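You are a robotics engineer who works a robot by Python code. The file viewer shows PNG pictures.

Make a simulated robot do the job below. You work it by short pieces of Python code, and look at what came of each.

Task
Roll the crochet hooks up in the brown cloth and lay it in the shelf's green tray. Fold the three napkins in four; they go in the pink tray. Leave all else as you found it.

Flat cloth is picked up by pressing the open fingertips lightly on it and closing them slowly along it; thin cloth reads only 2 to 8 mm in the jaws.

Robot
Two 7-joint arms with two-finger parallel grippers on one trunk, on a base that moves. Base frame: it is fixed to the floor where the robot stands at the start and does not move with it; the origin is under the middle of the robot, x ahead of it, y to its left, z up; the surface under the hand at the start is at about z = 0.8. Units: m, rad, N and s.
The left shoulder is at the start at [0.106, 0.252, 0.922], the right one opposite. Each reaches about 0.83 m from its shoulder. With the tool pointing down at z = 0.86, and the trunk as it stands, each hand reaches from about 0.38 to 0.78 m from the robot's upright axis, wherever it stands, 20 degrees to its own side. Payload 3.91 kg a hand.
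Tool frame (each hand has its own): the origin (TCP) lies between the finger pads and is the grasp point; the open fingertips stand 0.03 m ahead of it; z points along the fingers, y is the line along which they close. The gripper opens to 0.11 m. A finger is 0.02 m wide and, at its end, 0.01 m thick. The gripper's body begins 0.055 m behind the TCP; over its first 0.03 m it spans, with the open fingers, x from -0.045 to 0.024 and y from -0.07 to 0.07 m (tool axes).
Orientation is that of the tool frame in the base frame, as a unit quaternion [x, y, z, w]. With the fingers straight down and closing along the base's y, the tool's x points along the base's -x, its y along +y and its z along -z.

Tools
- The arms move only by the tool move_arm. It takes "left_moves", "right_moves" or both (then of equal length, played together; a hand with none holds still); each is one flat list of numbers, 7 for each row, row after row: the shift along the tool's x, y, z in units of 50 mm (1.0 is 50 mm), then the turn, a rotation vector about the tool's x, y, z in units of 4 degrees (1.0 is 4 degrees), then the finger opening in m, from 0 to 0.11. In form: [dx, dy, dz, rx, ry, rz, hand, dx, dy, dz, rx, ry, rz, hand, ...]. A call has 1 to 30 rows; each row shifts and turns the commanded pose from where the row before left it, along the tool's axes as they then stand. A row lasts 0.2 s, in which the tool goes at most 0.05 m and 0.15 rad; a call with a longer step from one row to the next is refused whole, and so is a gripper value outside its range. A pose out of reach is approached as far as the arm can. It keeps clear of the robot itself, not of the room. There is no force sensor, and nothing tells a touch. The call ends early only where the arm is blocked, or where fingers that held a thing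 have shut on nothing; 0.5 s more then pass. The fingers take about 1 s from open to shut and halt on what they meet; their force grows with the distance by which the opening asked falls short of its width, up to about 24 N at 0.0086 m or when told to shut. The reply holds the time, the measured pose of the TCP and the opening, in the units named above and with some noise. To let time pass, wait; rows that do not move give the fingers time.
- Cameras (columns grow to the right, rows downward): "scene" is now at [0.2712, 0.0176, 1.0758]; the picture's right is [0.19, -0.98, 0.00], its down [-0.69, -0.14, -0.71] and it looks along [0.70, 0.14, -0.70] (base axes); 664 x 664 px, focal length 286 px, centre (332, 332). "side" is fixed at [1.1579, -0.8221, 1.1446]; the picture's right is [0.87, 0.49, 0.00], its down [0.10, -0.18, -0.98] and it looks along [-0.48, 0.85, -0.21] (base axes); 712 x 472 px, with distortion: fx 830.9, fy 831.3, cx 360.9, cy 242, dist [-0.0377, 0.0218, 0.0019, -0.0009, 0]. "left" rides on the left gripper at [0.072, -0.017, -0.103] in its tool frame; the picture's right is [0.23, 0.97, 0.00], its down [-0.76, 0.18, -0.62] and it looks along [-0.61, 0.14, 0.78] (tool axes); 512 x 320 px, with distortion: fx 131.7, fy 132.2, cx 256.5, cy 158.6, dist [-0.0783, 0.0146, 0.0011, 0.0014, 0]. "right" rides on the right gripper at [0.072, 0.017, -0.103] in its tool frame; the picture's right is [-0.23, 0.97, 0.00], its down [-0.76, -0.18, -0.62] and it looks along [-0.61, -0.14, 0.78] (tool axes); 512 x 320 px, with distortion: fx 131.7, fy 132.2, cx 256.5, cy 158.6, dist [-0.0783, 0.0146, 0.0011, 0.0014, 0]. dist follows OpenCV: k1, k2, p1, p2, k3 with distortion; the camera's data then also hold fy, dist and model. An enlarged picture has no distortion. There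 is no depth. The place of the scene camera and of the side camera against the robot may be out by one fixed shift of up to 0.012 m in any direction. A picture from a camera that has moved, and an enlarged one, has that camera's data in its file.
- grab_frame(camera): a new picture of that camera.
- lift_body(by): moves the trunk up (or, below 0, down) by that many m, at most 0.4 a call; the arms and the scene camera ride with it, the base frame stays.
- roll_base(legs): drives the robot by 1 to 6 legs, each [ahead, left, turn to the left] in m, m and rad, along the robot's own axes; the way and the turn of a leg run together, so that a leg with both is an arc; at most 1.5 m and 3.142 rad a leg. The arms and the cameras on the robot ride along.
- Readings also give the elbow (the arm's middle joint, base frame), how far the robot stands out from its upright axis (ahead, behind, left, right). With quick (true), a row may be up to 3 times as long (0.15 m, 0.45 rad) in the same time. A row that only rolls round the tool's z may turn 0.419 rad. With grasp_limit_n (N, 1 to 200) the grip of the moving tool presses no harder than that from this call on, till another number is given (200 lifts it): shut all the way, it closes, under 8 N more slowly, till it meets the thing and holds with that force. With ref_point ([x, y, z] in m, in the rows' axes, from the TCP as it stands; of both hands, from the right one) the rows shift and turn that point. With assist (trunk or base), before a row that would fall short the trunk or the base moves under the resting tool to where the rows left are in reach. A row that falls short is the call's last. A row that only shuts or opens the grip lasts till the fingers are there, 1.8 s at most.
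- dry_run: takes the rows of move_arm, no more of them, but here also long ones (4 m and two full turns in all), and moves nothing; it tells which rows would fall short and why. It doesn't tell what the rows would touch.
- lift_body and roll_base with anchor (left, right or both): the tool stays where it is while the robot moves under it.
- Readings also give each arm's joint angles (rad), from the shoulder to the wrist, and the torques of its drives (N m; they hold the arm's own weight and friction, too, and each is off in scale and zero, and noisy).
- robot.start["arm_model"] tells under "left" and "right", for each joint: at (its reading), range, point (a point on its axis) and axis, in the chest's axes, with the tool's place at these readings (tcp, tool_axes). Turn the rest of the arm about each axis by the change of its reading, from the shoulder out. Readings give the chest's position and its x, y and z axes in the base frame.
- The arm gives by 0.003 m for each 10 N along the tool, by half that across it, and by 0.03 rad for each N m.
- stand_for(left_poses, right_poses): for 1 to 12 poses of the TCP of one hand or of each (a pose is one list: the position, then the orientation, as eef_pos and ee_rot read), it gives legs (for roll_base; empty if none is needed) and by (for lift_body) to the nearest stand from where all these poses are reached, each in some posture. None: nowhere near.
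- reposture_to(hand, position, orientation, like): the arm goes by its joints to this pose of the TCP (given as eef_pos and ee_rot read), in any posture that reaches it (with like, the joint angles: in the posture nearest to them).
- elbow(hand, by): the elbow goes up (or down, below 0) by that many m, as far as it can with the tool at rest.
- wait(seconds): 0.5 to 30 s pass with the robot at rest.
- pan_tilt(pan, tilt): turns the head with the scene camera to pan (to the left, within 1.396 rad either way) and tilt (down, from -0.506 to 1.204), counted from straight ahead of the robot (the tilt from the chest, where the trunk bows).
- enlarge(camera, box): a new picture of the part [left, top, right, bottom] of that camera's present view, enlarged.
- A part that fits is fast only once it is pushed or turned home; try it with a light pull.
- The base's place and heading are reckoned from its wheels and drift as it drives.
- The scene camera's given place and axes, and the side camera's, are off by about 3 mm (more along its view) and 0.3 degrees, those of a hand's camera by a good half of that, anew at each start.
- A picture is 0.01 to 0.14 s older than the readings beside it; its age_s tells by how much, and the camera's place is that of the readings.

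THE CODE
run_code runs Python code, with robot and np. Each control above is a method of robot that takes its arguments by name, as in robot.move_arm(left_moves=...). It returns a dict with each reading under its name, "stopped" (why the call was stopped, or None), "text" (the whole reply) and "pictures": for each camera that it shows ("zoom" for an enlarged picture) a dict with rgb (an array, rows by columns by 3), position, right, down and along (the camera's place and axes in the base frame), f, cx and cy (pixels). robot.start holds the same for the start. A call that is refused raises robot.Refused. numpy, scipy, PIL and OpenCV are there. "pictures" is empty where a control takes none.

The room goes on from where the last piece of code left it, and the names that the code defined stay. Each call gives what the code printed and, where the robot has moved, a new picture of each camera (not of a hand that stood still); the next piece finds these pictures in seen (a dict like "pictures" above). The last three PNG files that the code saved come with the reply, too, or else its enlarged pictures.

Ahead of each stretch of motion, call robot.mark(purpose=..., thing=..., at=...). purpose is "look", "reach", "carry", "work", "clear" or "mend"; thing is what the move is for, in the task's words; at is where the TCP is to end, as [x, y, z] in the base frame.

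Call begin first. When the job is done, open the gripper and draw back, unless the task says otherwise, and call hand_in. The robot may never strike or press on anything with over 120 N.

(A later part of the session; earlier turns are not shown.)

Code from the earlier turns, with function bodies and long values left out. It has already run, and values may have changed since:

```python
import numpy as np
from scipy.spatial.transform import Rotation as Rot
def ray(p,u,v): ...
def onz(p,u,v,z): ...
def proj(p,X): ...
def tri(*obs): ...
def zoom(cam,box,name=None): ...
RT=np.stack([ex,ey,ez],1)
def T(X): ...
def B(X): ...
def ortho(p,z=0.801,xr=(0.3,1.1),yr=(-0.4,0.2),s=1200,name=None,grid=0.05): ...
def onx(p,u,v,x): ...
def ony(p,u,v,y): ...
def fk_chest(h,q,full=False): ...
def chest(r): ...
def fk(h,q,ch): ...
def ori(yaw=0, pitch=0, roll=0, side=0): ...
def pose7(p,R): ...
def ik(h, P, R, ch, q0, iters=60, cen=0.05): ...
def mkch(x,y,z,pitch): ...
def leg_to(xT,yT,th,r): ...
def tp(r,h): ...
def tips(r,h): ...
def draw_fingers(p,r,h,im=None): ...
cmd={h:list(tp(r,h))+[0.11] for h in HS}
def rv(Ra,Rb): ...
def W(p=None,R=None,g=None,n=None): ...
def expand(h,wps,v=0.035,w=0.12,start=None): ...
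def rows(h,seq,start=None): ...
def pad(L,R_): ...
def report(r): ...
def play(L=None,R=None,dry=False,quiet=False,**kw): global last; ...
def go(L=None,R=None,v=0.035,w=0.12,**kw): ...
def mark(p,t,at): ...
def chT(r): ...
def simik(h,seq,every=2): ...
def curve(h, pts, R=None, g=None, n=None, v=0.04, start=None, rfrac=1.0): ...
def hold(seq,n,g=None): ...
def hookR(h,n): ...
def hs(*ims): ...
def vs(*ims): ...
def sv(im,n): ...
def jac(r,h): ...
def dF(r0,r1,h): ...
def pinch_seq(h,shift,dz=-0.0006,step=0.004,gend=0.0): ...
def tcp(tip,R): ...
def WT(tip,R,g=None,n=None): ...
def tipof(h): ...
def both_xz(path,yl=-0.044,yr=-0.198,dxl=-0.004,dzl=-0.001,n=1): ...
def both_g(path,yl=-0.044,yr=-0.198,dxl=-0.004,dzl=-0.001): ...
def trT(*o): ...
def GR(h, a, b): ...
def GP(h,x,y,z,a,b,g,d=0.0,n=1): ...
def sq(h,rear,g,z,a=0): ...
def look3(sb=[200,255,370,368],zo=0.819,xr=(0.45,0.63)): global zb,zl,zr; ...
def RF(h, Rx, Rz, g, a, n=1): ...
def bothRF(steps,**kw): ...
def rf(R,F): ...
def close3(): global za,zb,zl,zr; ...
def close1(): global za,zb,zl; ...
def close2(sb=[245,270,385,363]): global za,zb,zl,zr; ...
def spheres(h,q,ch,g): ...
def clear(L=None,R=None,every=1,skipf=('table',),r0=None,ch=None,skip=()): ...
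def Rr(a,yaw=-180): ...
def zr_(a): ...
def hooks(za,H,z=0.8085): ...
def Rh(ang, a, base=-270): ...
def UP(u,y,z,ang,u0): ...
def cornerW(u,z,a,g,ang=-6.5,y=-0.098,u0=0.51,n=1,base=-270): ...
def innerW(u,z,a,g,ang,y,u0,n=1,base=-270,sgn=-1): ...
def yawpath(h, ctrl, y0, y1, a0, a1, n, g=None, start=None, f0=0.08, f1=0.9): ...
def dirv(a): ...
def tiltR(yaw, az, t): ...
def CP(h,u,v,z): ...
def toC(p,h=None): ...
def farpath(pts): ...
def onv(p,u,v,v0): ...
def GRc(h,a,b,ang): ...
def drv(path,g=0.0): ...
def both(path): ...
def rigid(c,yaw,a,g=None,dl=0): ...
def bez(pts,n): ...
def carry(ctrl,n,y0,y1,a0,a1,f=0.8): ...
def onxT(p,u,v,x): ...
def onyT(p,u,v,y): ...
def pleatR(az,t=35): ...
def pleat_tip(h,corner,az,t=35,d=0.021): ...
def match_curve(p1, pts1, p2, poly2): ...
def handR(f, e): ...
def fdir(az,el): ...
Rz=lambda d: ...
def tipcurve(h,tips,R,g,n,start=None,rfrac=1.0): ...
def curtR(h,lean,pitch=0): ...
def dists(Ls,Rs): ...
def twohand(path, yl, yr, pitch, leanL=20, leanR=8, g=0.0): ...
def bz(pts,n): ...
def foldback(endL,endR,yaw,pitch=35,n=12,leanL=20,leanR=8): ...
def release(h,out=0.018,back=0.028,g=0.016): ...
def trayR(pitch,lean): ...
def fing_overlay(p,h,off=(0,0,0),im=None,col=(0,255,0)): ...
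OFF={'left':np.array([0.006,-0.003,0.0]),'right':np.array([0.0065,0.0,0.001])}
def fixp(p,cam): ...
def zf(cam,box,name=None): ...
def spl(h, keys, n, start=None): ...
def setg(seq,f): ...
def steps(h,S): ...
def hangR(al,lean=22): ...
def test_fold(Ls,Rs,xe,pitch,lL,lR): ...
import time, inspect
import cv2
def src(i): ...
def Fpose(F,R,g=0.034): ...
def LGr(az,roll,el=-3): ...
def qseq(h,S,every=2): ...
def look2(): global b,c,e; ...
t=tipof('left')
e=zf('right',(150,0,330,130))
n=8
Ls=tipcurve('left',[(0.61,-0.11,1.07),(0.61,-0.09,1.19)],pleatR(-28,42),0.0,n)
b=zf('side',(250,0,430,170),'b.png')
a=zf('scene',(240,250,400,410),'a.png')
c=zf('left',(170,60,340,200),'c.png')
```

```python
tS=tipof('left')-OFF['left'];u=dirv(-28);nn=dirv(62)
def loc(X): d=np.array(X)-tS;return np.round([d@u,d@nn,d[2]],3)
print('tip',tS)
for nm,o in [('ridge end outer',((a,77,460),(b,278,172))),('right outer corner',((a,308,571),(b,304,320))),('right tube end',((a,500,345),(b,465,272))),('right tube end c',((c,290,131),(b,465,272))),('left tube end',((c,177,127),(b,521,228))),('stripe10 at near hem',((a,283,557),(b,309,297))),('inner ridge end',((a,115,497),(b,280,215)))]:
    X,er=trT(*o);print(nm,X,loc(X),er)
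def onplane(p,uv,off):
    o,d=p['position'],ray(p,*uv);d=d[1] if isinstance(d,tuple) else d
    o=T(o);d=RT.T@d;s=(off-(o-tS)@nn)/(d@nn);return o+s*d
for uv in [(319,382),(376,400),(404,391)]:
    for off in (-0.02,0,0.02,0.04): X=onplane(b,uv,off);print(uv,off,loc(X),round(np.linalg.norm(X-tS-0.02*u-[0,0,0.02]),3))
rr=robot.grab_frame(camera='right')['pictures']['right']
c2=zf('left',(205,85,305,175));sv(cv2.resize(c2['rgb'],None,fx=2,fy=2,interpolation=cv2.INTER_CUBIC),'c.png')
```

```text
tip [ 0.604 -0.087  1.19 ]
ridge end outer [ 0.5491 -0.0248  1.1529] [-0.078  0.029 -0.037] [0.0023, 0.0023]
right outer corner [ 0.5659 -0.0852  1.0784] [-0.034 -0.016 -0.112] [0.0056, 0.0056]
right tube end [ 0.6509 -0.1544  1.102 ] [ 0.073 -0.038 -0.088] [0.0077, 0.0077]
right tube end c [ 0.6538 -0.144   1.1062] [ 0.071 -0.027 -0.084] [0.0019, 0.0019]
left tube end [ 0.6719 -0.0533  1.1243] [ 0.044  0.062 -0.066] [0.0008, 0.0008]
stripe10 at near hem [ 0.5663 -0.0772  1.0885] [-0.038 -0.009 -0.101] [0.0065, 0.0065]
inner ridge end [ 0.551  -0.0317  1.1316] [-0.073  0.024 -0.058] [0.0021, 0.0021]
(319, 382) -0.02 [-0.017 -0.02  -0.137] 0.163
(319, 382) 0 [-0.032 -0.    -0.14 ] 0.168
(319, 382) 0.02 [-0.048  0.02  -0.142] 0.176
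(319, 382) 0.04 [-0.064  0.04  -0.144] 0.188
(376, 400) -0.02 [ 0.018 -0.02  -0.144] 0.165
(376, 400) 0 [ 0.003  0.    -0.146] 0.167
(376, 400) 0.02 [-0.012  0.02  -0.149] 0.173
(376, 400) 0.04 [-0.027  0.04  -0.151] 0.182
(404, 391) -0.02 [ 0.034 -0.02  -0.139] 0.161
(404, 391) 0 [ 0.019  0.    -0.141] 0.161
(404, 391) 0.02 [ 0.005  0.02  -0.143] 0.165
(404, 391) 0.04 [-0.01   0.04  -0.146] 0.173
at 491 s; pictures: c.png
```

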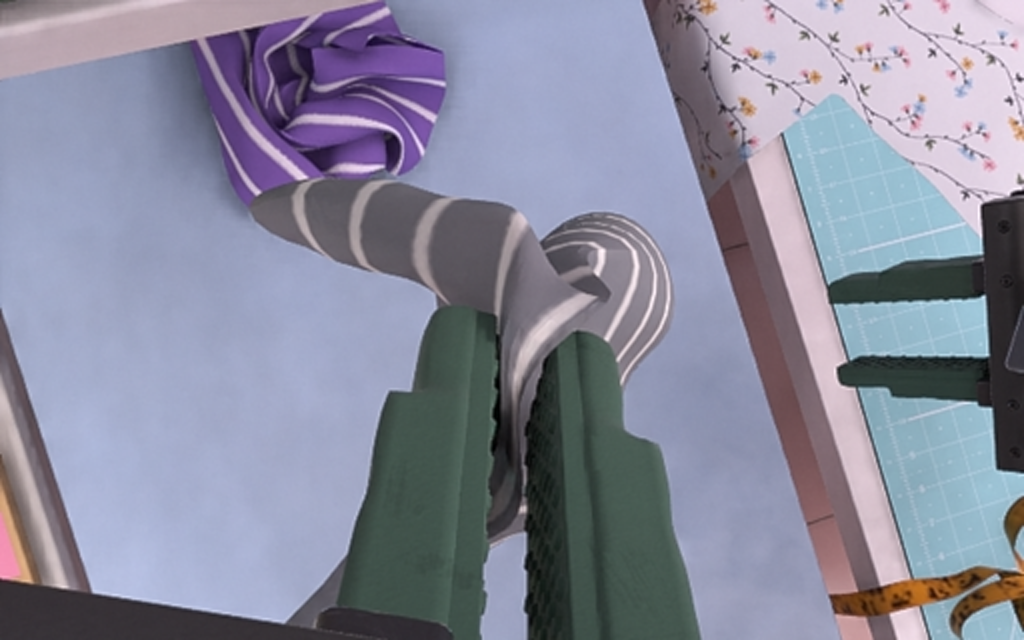

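```python
n=5
Ls=tipcurve('left',[(0.632,-0.135,1.195)],pleatR(-42,57),0.0,n)
steps('left',Ls);print(clear(Ls,None));play(Ls,None,dry=True)
```

```text
left max step 0.01 rot 0.085
{} jointmargin {'left': np.float64(0.09)}
{'left': array([ 1.8353,  0.5585, -1.4858,  2.4143, -2.3137,  1.2104,  1.3028]), 'right': array([ 1.695,  1.084, -2.07 ,  2.267, -2.192,  0.766, -0.227])}
5 rows: every row is in reach
at 491 s; pictures: scene, side
```

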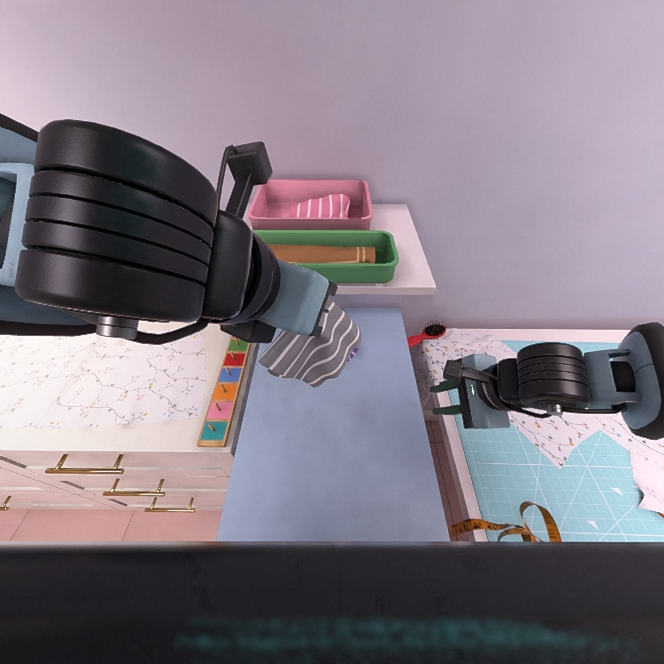

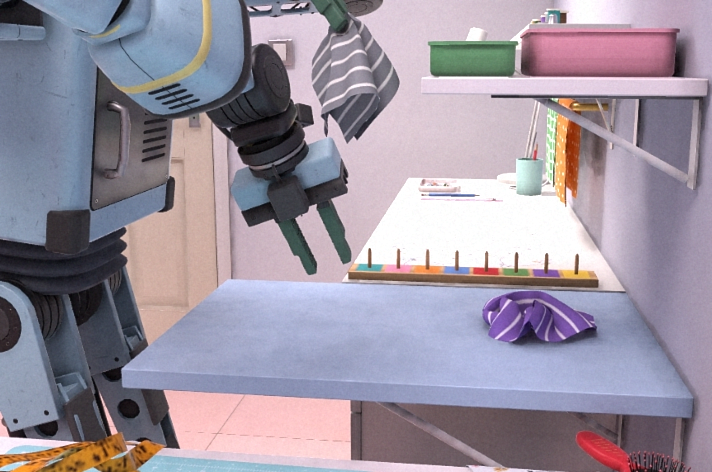

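```python
r=play(Ls,None)
time.sleep(1.5)
b=zf('side',(260,0,440,170),'b.png');a=zf('scene',(270,250,430,410),'a.png');c=zf('left',(170,60,340,200),'c.png')
```

```text
l P [ 0.6133 -0.1162  1.2133] err [0. 2. 2.] rot0.3 g 0.0025 q [ 1.63  0.53 -1.29  2.42 -2.33  1.35  1.17] elb [0.56 0.28 1.25]
r P [ 0.6184 -0.3215  0.9565] err [ 3.1 -1.3  0. ] rot0.6 g 0.0297 q [ 1.7   1.09 -2.07  2.27 -2.19  0.77 -0.23] elb [ 0.44 -0.65  1.25]
at 493 s; pictures: scene, left, side, b.png, a.png, c.png
```

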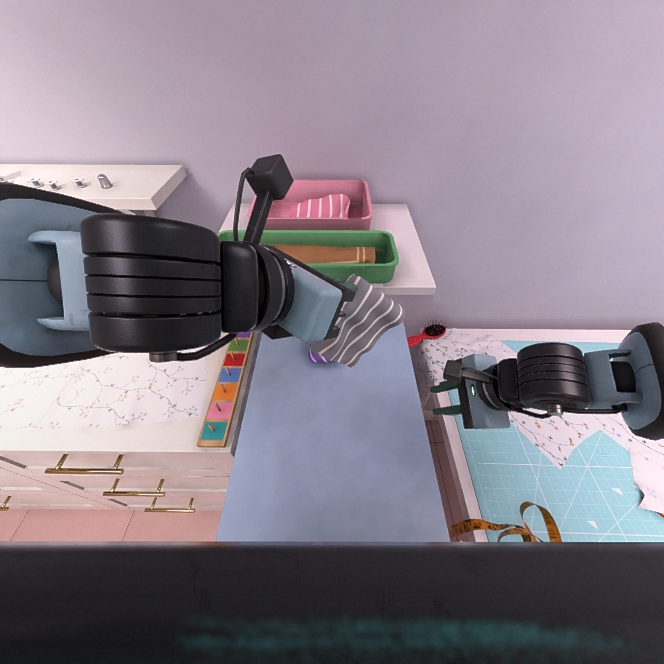

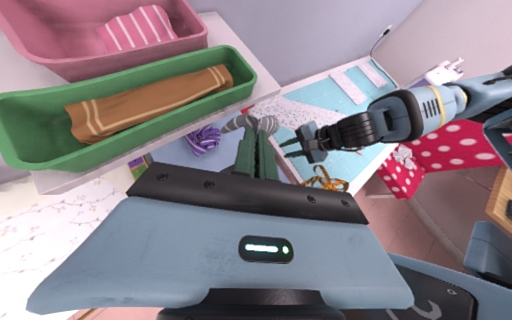

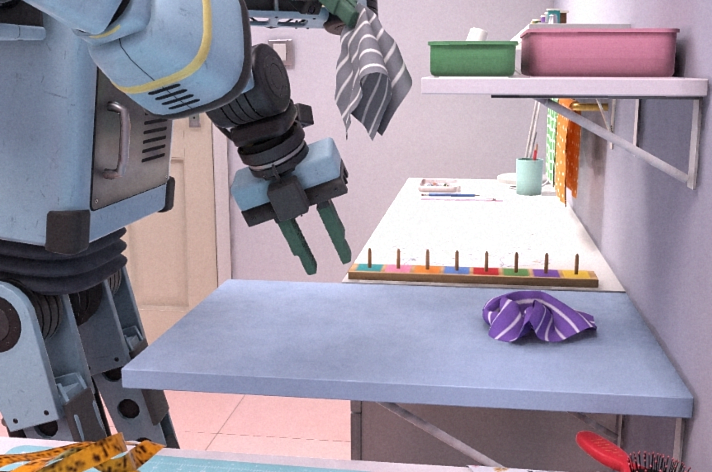

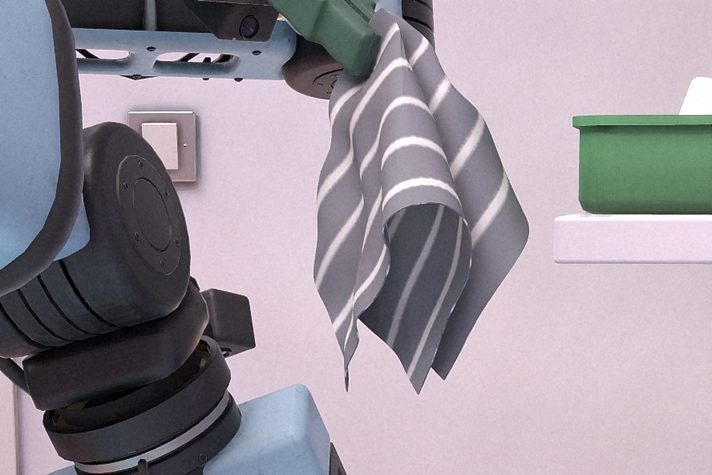

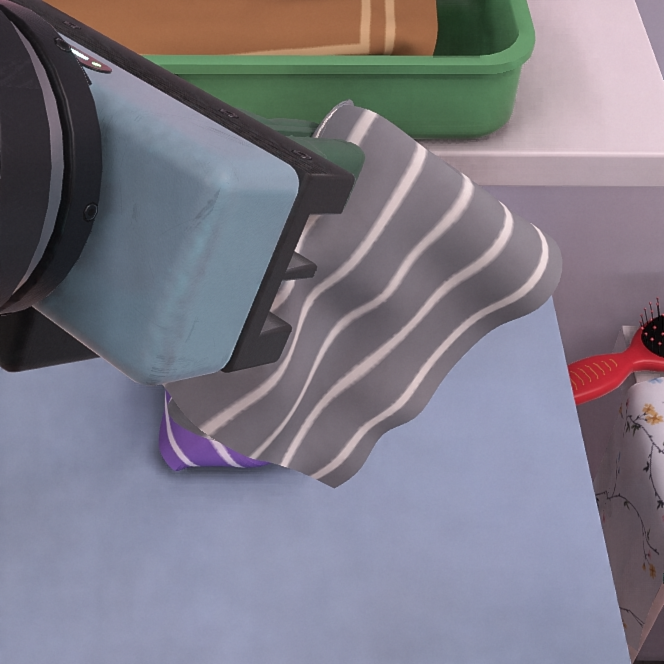

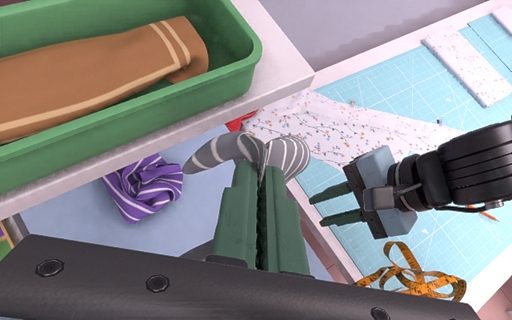

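```python
tS=tipof('left')-OFF['left'];u=dirv(-42);nn=dirv(48)
for nm,o in [('right outer corner',((a,336,488),(b,347,392))),('right tube end',((c,300,150),(b,430,205))),('left tube end',((c,184,170),(b,528,232)))]:
    X,er=trT(*o);print(nm,X,loc(X),er)
for uv in [(418,393),(443,379)]:
    for off in (0,0.02): X=onplane(b,uv,off);print(uv,off,loc(X))
def layR(psi,pitch,lean): return Rot.from_rotvec(dirv(psi)*np.radians(-lean)).as_matrix()@pleatR(psi,pitch)
print(layR(-38,45,10)[:,2],pleatR(-38,45)[:,2])
L5=tipcurve('left',[(0.64,-0.135,1.33),(0.69,-0.14,1.375),(0.865,-0.145,1.375),(0.868,-0.145,1.33)],pleatR(-38,55),0.0,14)
L6=tipcurve('left',[(0.868,-0.145,1.275),(0.90,-0.09,1.225),(0.945,-0.03,1.20),(0.968,-0.002,1.187)],layR(-38,44,6),0.0,12,start=L5[-1])
print(np.round([p+0.03*R_[:,2] for p,R_,g in L5+L6],3))
steps('left',L5+L6);clear(L5+L6,None,skip=('pink',));play(L5+L6,None,dry=True)
```

```text
right outer corner [ 0.6132 -0.1413  1.0515] [-0.003 -0.016 -0.144] [0.001, 0.001]
right tube end [ 0.6565 -0.2056  1.136 ] [ 0.072 -0.034 -0.059] [0.0031, 0.0031]
left tube end [ 0.6917 -0.1162  1.1227] [ 0.038  0.056 -0.072] [0.003, 0.003]
(418, 393) 0 [ 0.03   0.    -0.142]
(418, 393) 0.02 [ 0.007  0.02  -0.145]
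(443, 379) 0 [ 0.047  0.    -0.135]
(443, 379) 0.02 [ 0.024  0.02  -0.137]
[ 0.4816 -0.5321 -0.6964] [ 0.5572 -0.4353 -0.7071]
[[ 0.633 -0.135  1.212]
 [ 0.636 -0.135  1.232]
 [ 0.641 -0.135  1.255]
 [ 0.649 -0.136  1.28 ]
 [ 0.663 -0.137  1.304]
 [ 0.683 -0.138  1.325]
 [ 0.708 -0.139  1.341]
 [ 0.736 -0.14   1.352]
 [ 0.764 -0.141  1.358]
 [ 0.792 -0.143  1.359]
 [ 0.818 -0.143  1.358]
 [ 0.841 -0.144  1.353]
 [ 0.859 -0.145  1.344]
 [ 0.868 -0.145  1.33 ]
 [ 0.869 -0.144  1.316]
 [ 0.872 -0.139  1.3  ]
 [ 0.877 -0.131  1.283]
 [ 0.884 -0.119  1.266]
 [ 0.893 -0.105  1.251]
 [ 0.904 -0.089  1.237]
 [ 0.916 -0.072  1.225]
 [ 0.927 -0.055  1.214]
 [ 0.939 -0.039  1.205]
 [ 0.95  -0.025  1.198]
 [ 0.96  -0.012  1.192]
 [ 0.968 -0.002  1.187]]
left max step 0.03 rot 0.022
{('left', 'wall'): (np.float64(0.032), 25, 'cam'), ('left', 'pf'): (np.float64(0.02), 25, 'fing'), ('left', 'pl'): (np.float64(0.011), 25, 'fing')} jointmargin {'left': np.float64(0.12)}
26 rows: every row is in reach
at 493 s; pictures: scene, side
```

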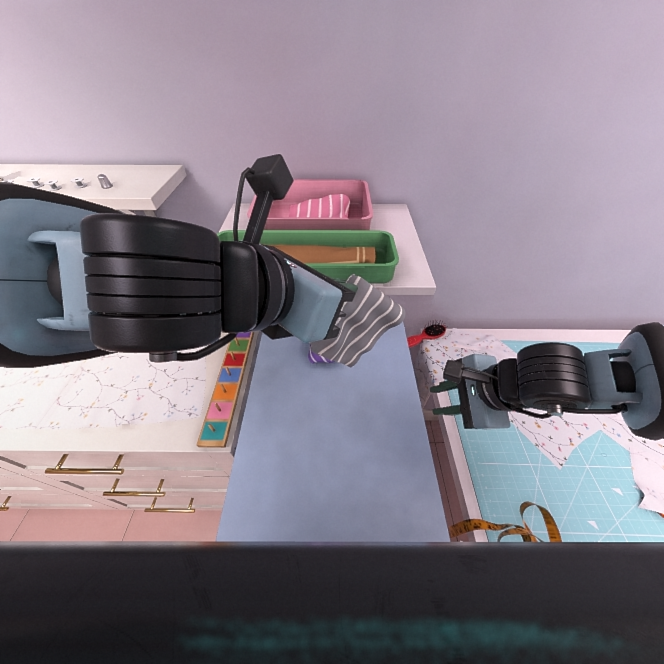

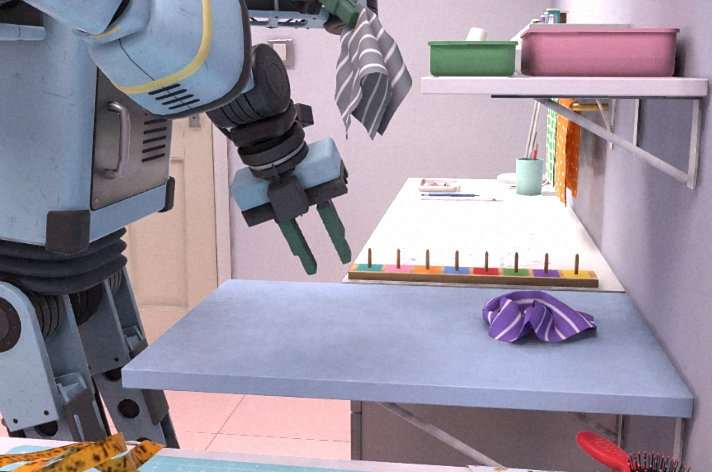

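```python
L5=tipcurve('left',[(0.64,-0.135,1.34),(0.68,-0.138,1.38),(0.865,-0.138,1.38),(0.868,-0.138,1.325)],pleatR(-38,55),0.0,14)
clear(L5,None,skip=('pink',))
mark('carry','grey napkin',tcp((0.968,-0.002,1.187),layR(-38,44,6)))
r=play(L5,None)
time.sleep(0.8)
a=zf('scene',(250,90,410,250),'a.png');c=zf('left',(140,30,380,200),'c.png')
```

```text
{} jointmargin {'left': np.float64(0.12)}
l P [ 0.8499 -0.1207  1.3433] err [1.2 2.2 1.1] rot0.4 g 0.0025 q [ 1.82  0.29 -1.14  1.38 -1.94  1.17  0.45] elb [0.58 0.21 1.31]
r P [ 0.6184 -0.3215  0.9565] err [ 3.1 -1.3  0. ] rot0.6 g 0.0297 q [ 1.7   1.09 -2.07  2.27 -2.19  0.77 -0.23] elb [ 0.44 -0.65  1.25]
at 497 s; pictures: scene, left, side, a.png, c.png
```

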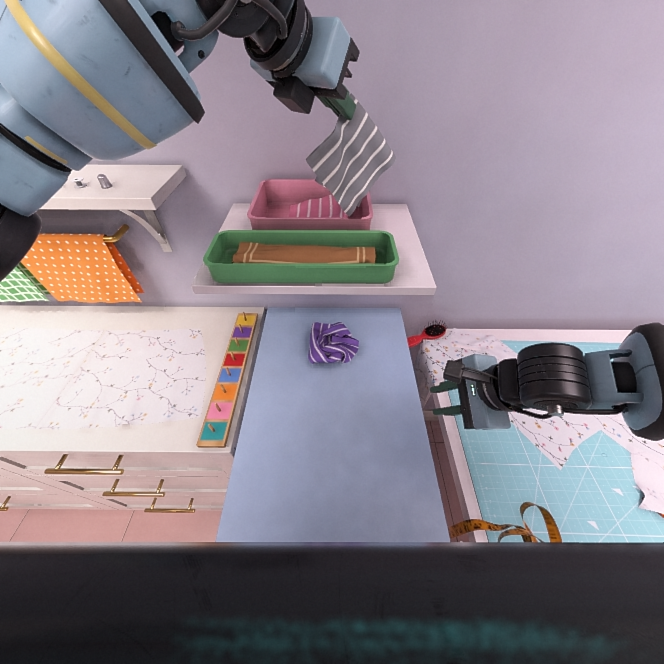

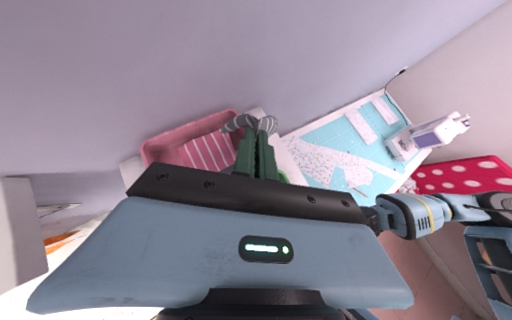

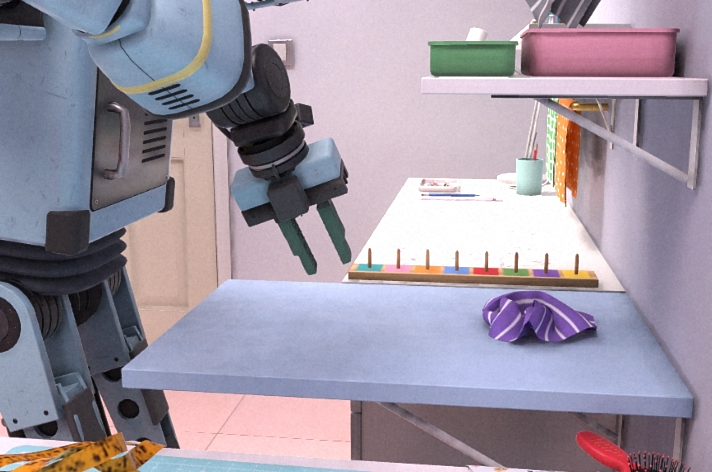

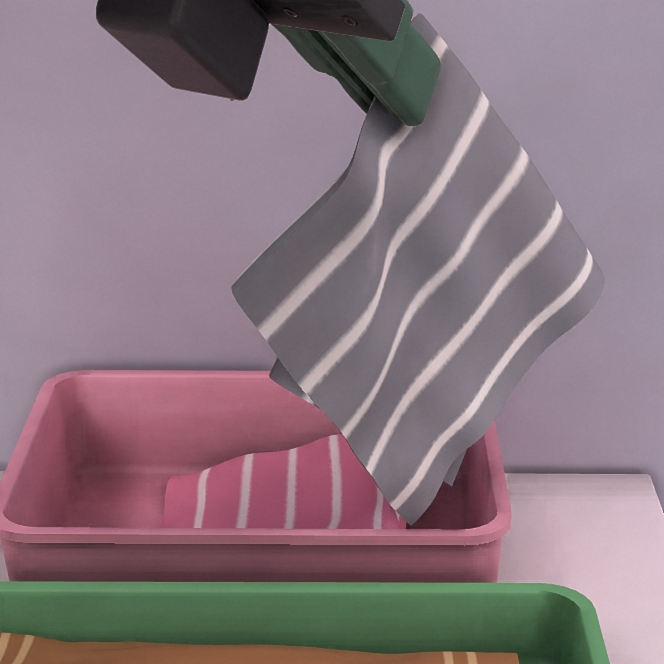

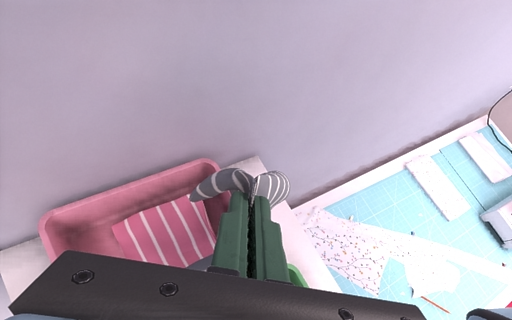

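```python
b=zf('side',(505,0,625,60),'b.png');a=zf('scene',(295,140,405,225),'a.png')
```

```text
at 497 s; pictures: b.png, a.png
```

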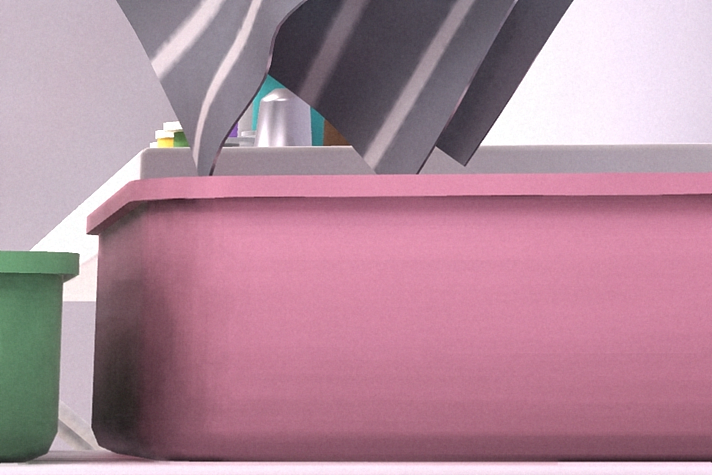

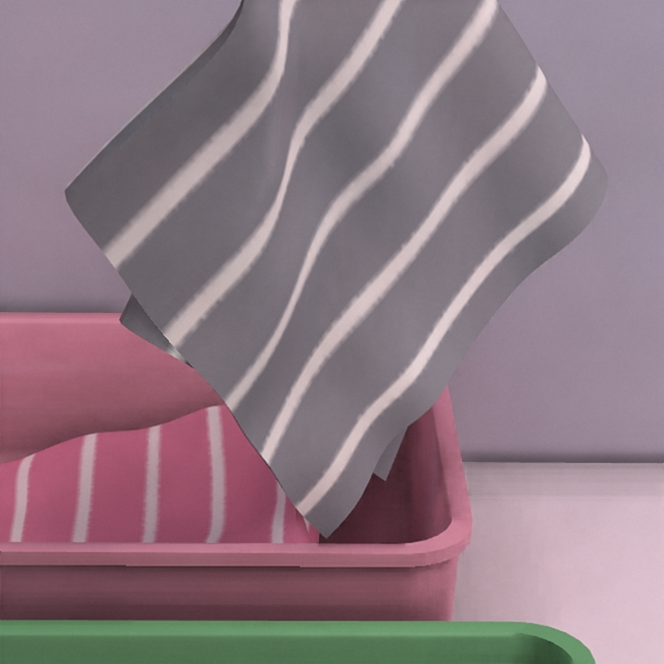

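```python
tS=tipof('left')-OFF['left'];u=dirv(-38);nn=dirv(52)
for nm,o in [('right outer corner',((a,329,539),(b,204,190))),('inner corner',((a,387,480),(b,398,203))),('alt',((a,387,480),(b,465,166)))]:
    X,er=trT(*o);print(nm,X,loc(X),er)
for off in (0,0.01,0.02,0.03):
    print(off,'left outer',loc(onplane(b,(465,166),off)),'ridge outer',loc(onplane(a,(65,191),off)),'ridge inner',loc(onplane(a,(120,319),off)))
print('right tube end',loc(onplane(a,(606,185),-0.03)))
```

```text
right outer corner [ 0.8489 -0.1417  1.1848] [-0.006 -0.013 -0.14 ] [0.0028, 0.0028]
inner corner [ 0.8867 -0.1611  1.1829] [ 0.035 -0.005 -0.142] [0.001, 0.001]
alt [ 0.8967 -0.1623  1.1847] [ 0.044 -0.    -0.14 ] [0.0069, 0.0069]
0 left outer [ 0.048  0.    -0.134] ridge outer [-0.098 -0.    -0.03 ] ridge inner [-0.081  0.    -0.062]
0.01 left outer [ 0.041  0.01  -0.134] ridge outer [-0.087  0.01  -0.035] ridge inner [-0.069  0.01  -0.068]
0.02 left outer [ 0.035  0.02  -0.133] ridge outer [-0.076  0.02  -0.04 ] ridge inner [-0.058  0.02  -0.074]
0.03 left outer [ 0.029  0.03  -0.133] ridge outer [-0.065  0.03  -0.044] ridge inner [-0.047  0.03  -0.08 ]
right tube end [ 0.105 -0.03  -0.073]
at 497 s; pictures: none, as the robot has not moved
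```

```python
L6=spl('left',[(3,(0.874,-0.128,1.282),layR(-38,55,1)),(7,(0.912,-0.077,1.230),layR(-38,54,3)),(13,(0.968,-0.003,1.188),layR(-38,47,6))],13)
print(np.round([p+0.03*R_[:,2] for p,R_,g in L6],3))
clear(L6,None,skip=('pink',))
r=play(L6,None)
time.sleep(0.5)
a=zf('scene',(240,130,390,250),'a.png');c=zf('left',(170,50,400,200),'c.png');b=zf('side',(515,0,700,90),'b.png')
```

```text
[[ 0.869 -0.136  1.314]
 [ 0.87  -0.133  1.299]
 [ 0.874 -0.128  1.282]
 [ 0.881 -0.119  1.267]
 [ 0.89  -0.107  1.253]
 [ 0.9   -0.092  1.241]
 [ 0.912 -0.077  1.23 ]
 [ 0.924 -0.062  1.22 ]
 [ 0.935 -0.047  1.212]
 [ 0.945 -0.033  1.204]
 [ 0.955 -0.021  1.197]
 [ 0.962 -0.011  1.192]
 [ 0.968 -0.003  1.188]]
{('left', 'wall'): (np.float64(0.033), 12, 'fing'), ('left', 'pf'): (np.float64(0.021), 12, 'fing'), ('left', 'pl'): (np.float64(0.012), 12, 'fing')} jointmargin {'left': np.float64(0.71)}
l P [0.9518 0.0136 1.2088] err [-0.2  1.4  0.5] rot0.3 g 0.0025 q [ 1.63  0.36 -1.12  0.94 -1.67  1.08 -0.12] elb [0.58 0.23 1.25]
r P [ 0.6182 -0.3215  0.9563] err [ 2.8 -1.3 -0.2] rot0.5 g 0.0297 q [ 1.7   1.08 -2.07  2.26 -2.19  0.77 -0.23] elb [ 0.44 -0.65  1.25]
at 500 s; pictures: scene, left, side, a.png, c.png, b.png
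```

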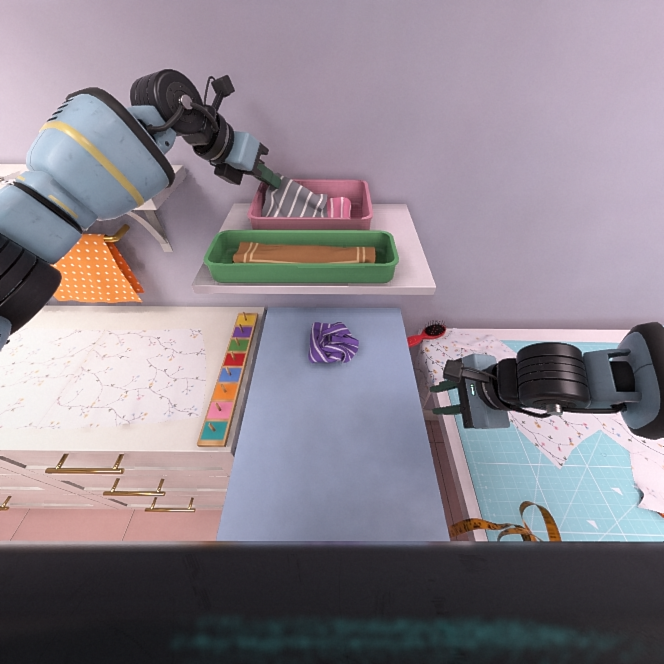

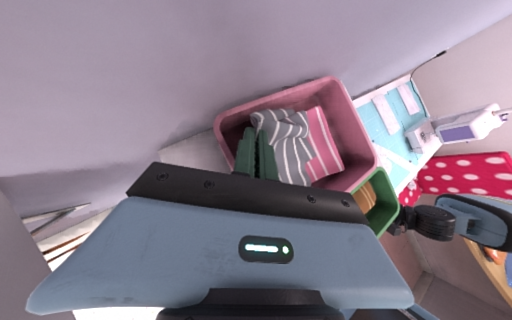

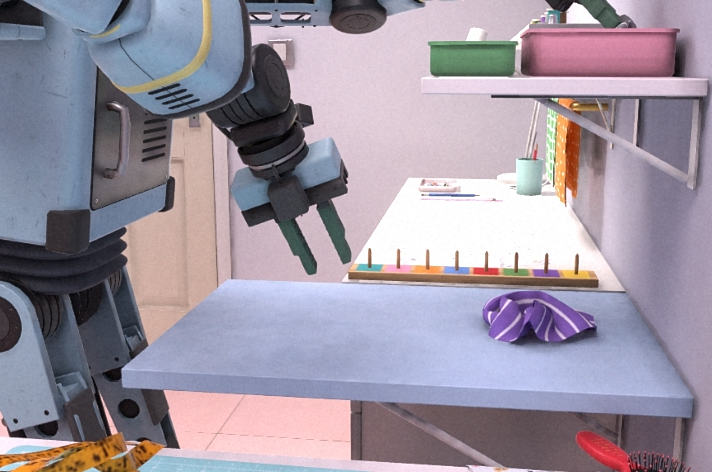

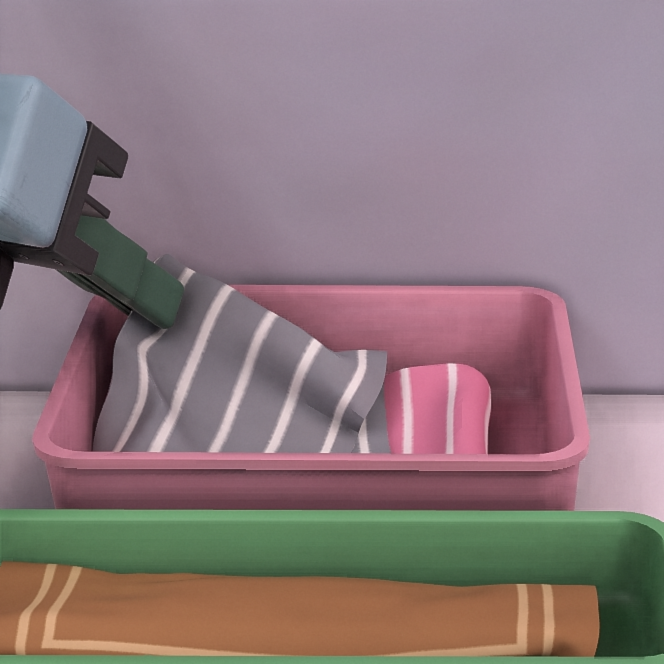

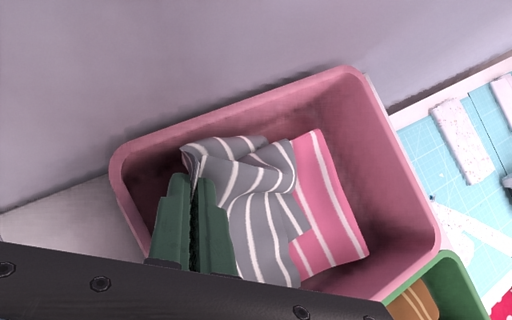

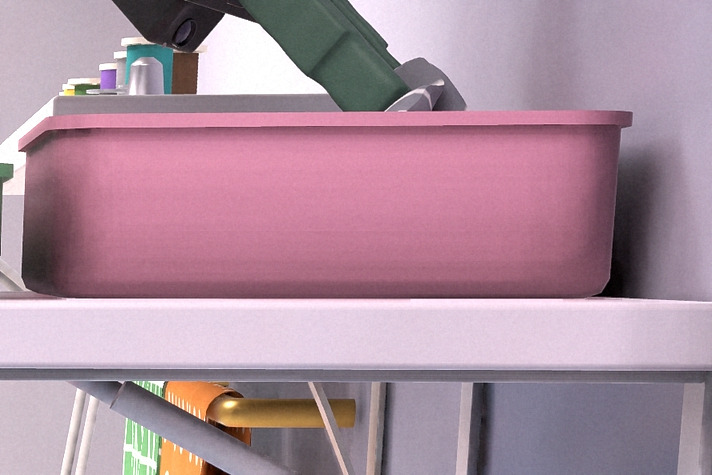

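```python
c=zf('left',(240,90,350,195));sv(cv2.resize(c['rgb'],None,fx=2.5,fy=2.5,interpolation=cv2.INTER_CUBIC),'c.png')
c1=zf('left',(190,60,390,200));im=ortho(c1,1.152,(0.82,1.02),(-0.2,0.06),3500,'a.png',0.02)
```

```text
at 500 s; pictures: c.png, a.png
```

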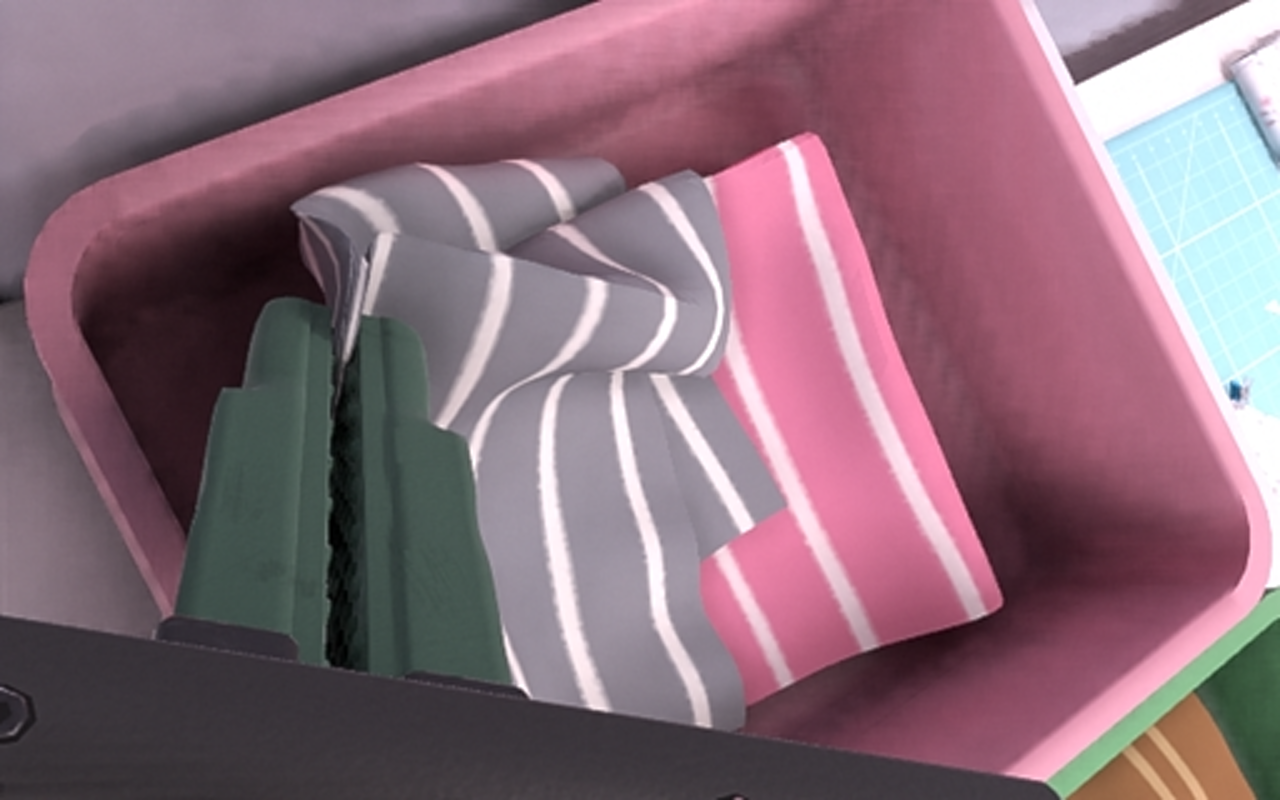

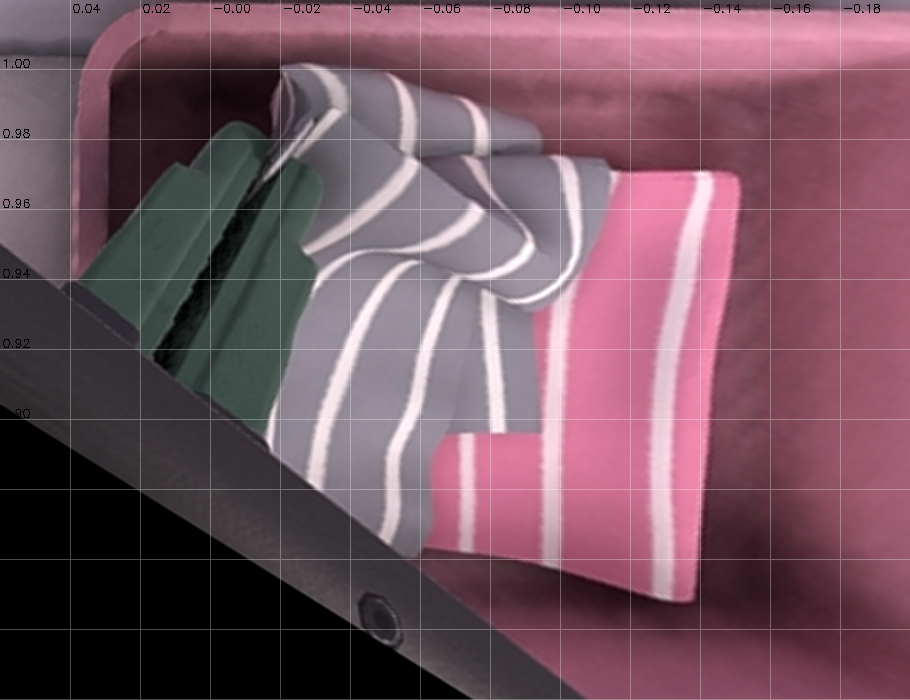

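```python
n=26
Ls=spl('left',[(4,(0.945,-0.035,1.245),layR(-38,50,3)),(9,(0.90,-0.075,1.35),pleatR(-42,55)),(15,(0.74,-0.08,1.372),pleatR(-58,62)),(20,(0.635,-0.07,1.30),pleatR(-72,70)),(26,(0.61,-0.06,1.195),pleatR(-80,78))],n)
RG=handR(fdir(97,20),dirv(7))
Rs=hold([tuple(cmd['right'])],12)+tipcurve('right',[(0.615,-0.30,1.0),(0.60,-0.215,1.045)],RG,0.036,14)
print(np.round([p+0.03*R_[:,2] for p,R_,g in Ls[::2]],3))
steps('left',Ls);steps('right',Rs);print(clear(Ls,Rs,skip=('pink',)));play(Ls,Rs,dry=True)
```

```text
[[ 0.964 -0.008  1.197]
 [ 0.951 -0.025  1.226]
 [ 0.939 -0.045  1.266]
 [ 0.925 -0.062  1.311]
 [ 0.9   -0.075  1.35 ]
 [ 0.855 -0.081  1.373]
 [ 0.799 -0.082  1.38 ]
 [ 0.74  -0.08   1.372]
 [ 0.688 -0.076  1.351]
 [ 0.649 -0.072  1.319]
 [ 0.625 -0.068  1.28 ]
 [ 0.615 -0.064  1.239]
 [ 0.612 -0.061  1.206]]
left max step 0.029 rot 0.061
right max step 0.01 rot 0.139
{('left', 'wall'): (np.float64(0.038), 0, 'fing'), ('left', 'pf'): (np.float64(0.027), 0, 'fing'), ('left', 'pl'): (np.float64(0.021), 0, 'fing')} jointmargin {'left': np.float64(0.18), 'right': np.float64(0.24)}
{'left': array([ 1.1847,  1.0614, -1.0582,  2.3098, -1.2006,  0.4721, -0.5098]), 'right': array([ 0.5314,  0.8122, -0.8713,  1.697 , -0.2452,  1.1279, -1.9547])}
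26 rows: every row is in reach
at 500 s; pictures: scene, side
```

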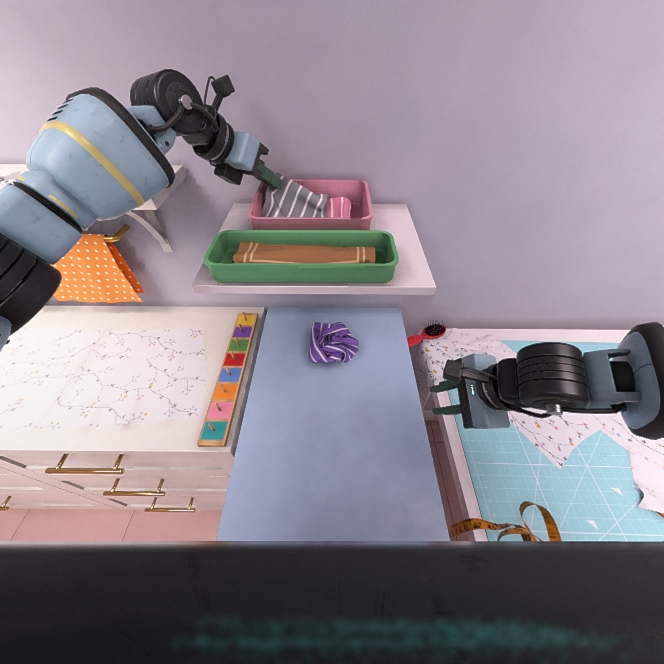

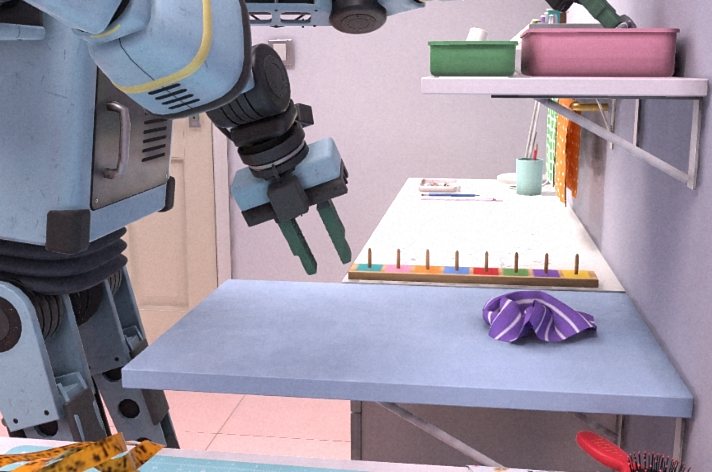

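```python
mark('mend','grey napkin',Ls[-1][0])
r=play(Ls,Rs)
time.sleep(2.5)
a=zf('scene',(260,260,420,420),'a.png');b=zf('side',(250,0,440,190),'b.png');e=zf('right',(170,20,350,170),'c.png')
```

```text
l P [ 0.606  -0.0295  1.2024] err [1.1 1.6 1.2] rot0.3 g 0.0025 q [ 0.99  0.99 -0.82  2.31 -1.31  0.6  -0.43] elb [0.42 0.41 1.15]
r P [ 0.6059 -0.2448  1.0342] err [ 2.5 -1.8 -0.5] rot0.6 g 0.0358 q [ 0.95  0.92 -1.47  1.68  0.15  1.13 -2.28] elb [ 0.43 -0.61  1.11]
at 507 s; pictures: scene, right, left, side, a.png, b.png, c.png
```

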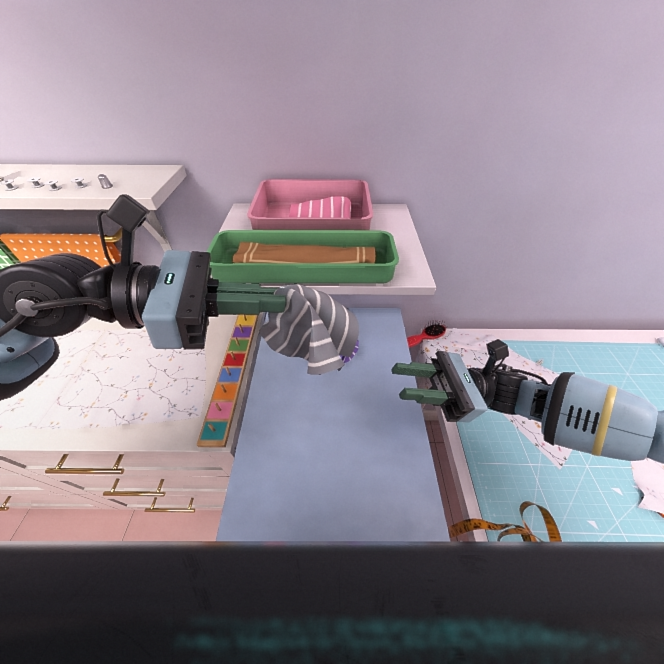

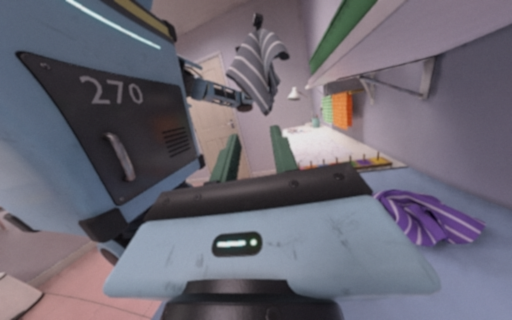

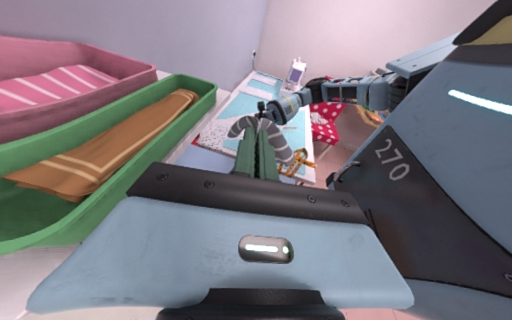

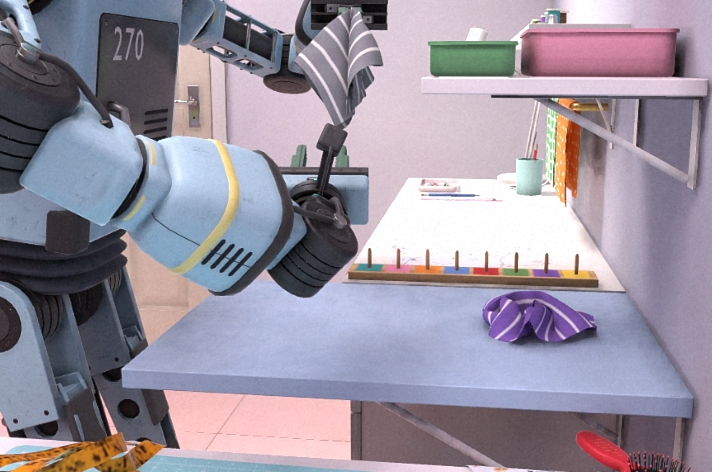

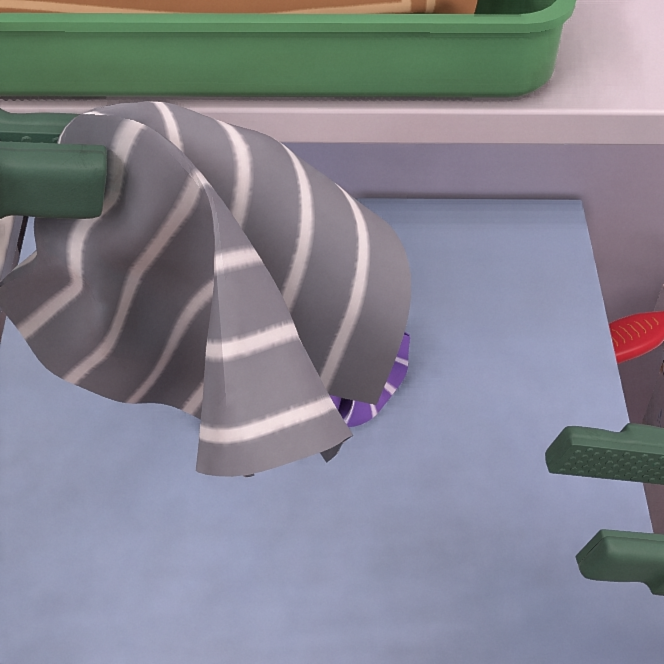

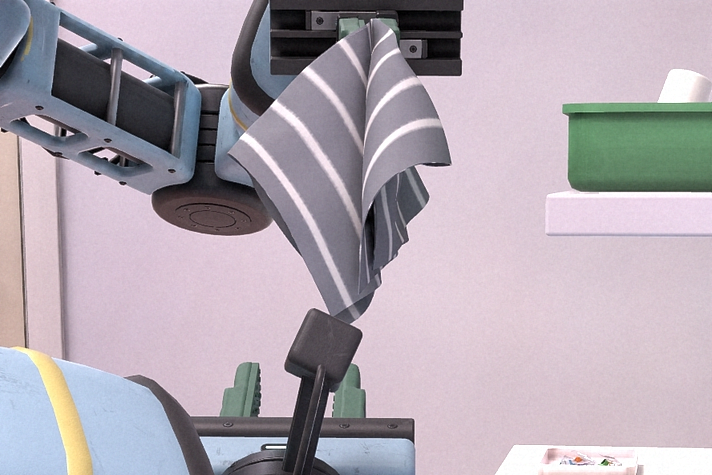

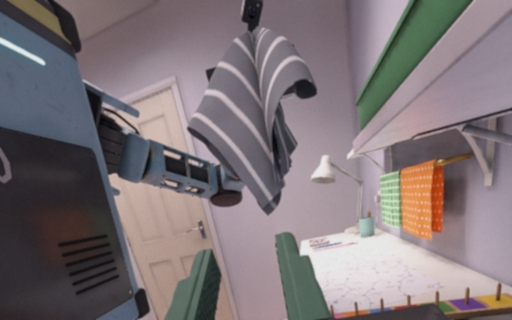

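```python
a=zf('scene',(285,325,365,405),'a.png');b=zf('side',(290,40,400,135),'b.png');e=zf('right',(235,60,305,125));sv(cv2.resize(e['rgb'],None,fx=2.5,fy=2.5,interpolation=cv2.INTER_CUBIC),'c.png')
```

```text
at 507 s; pictures: a.png, b.png, c.png
```

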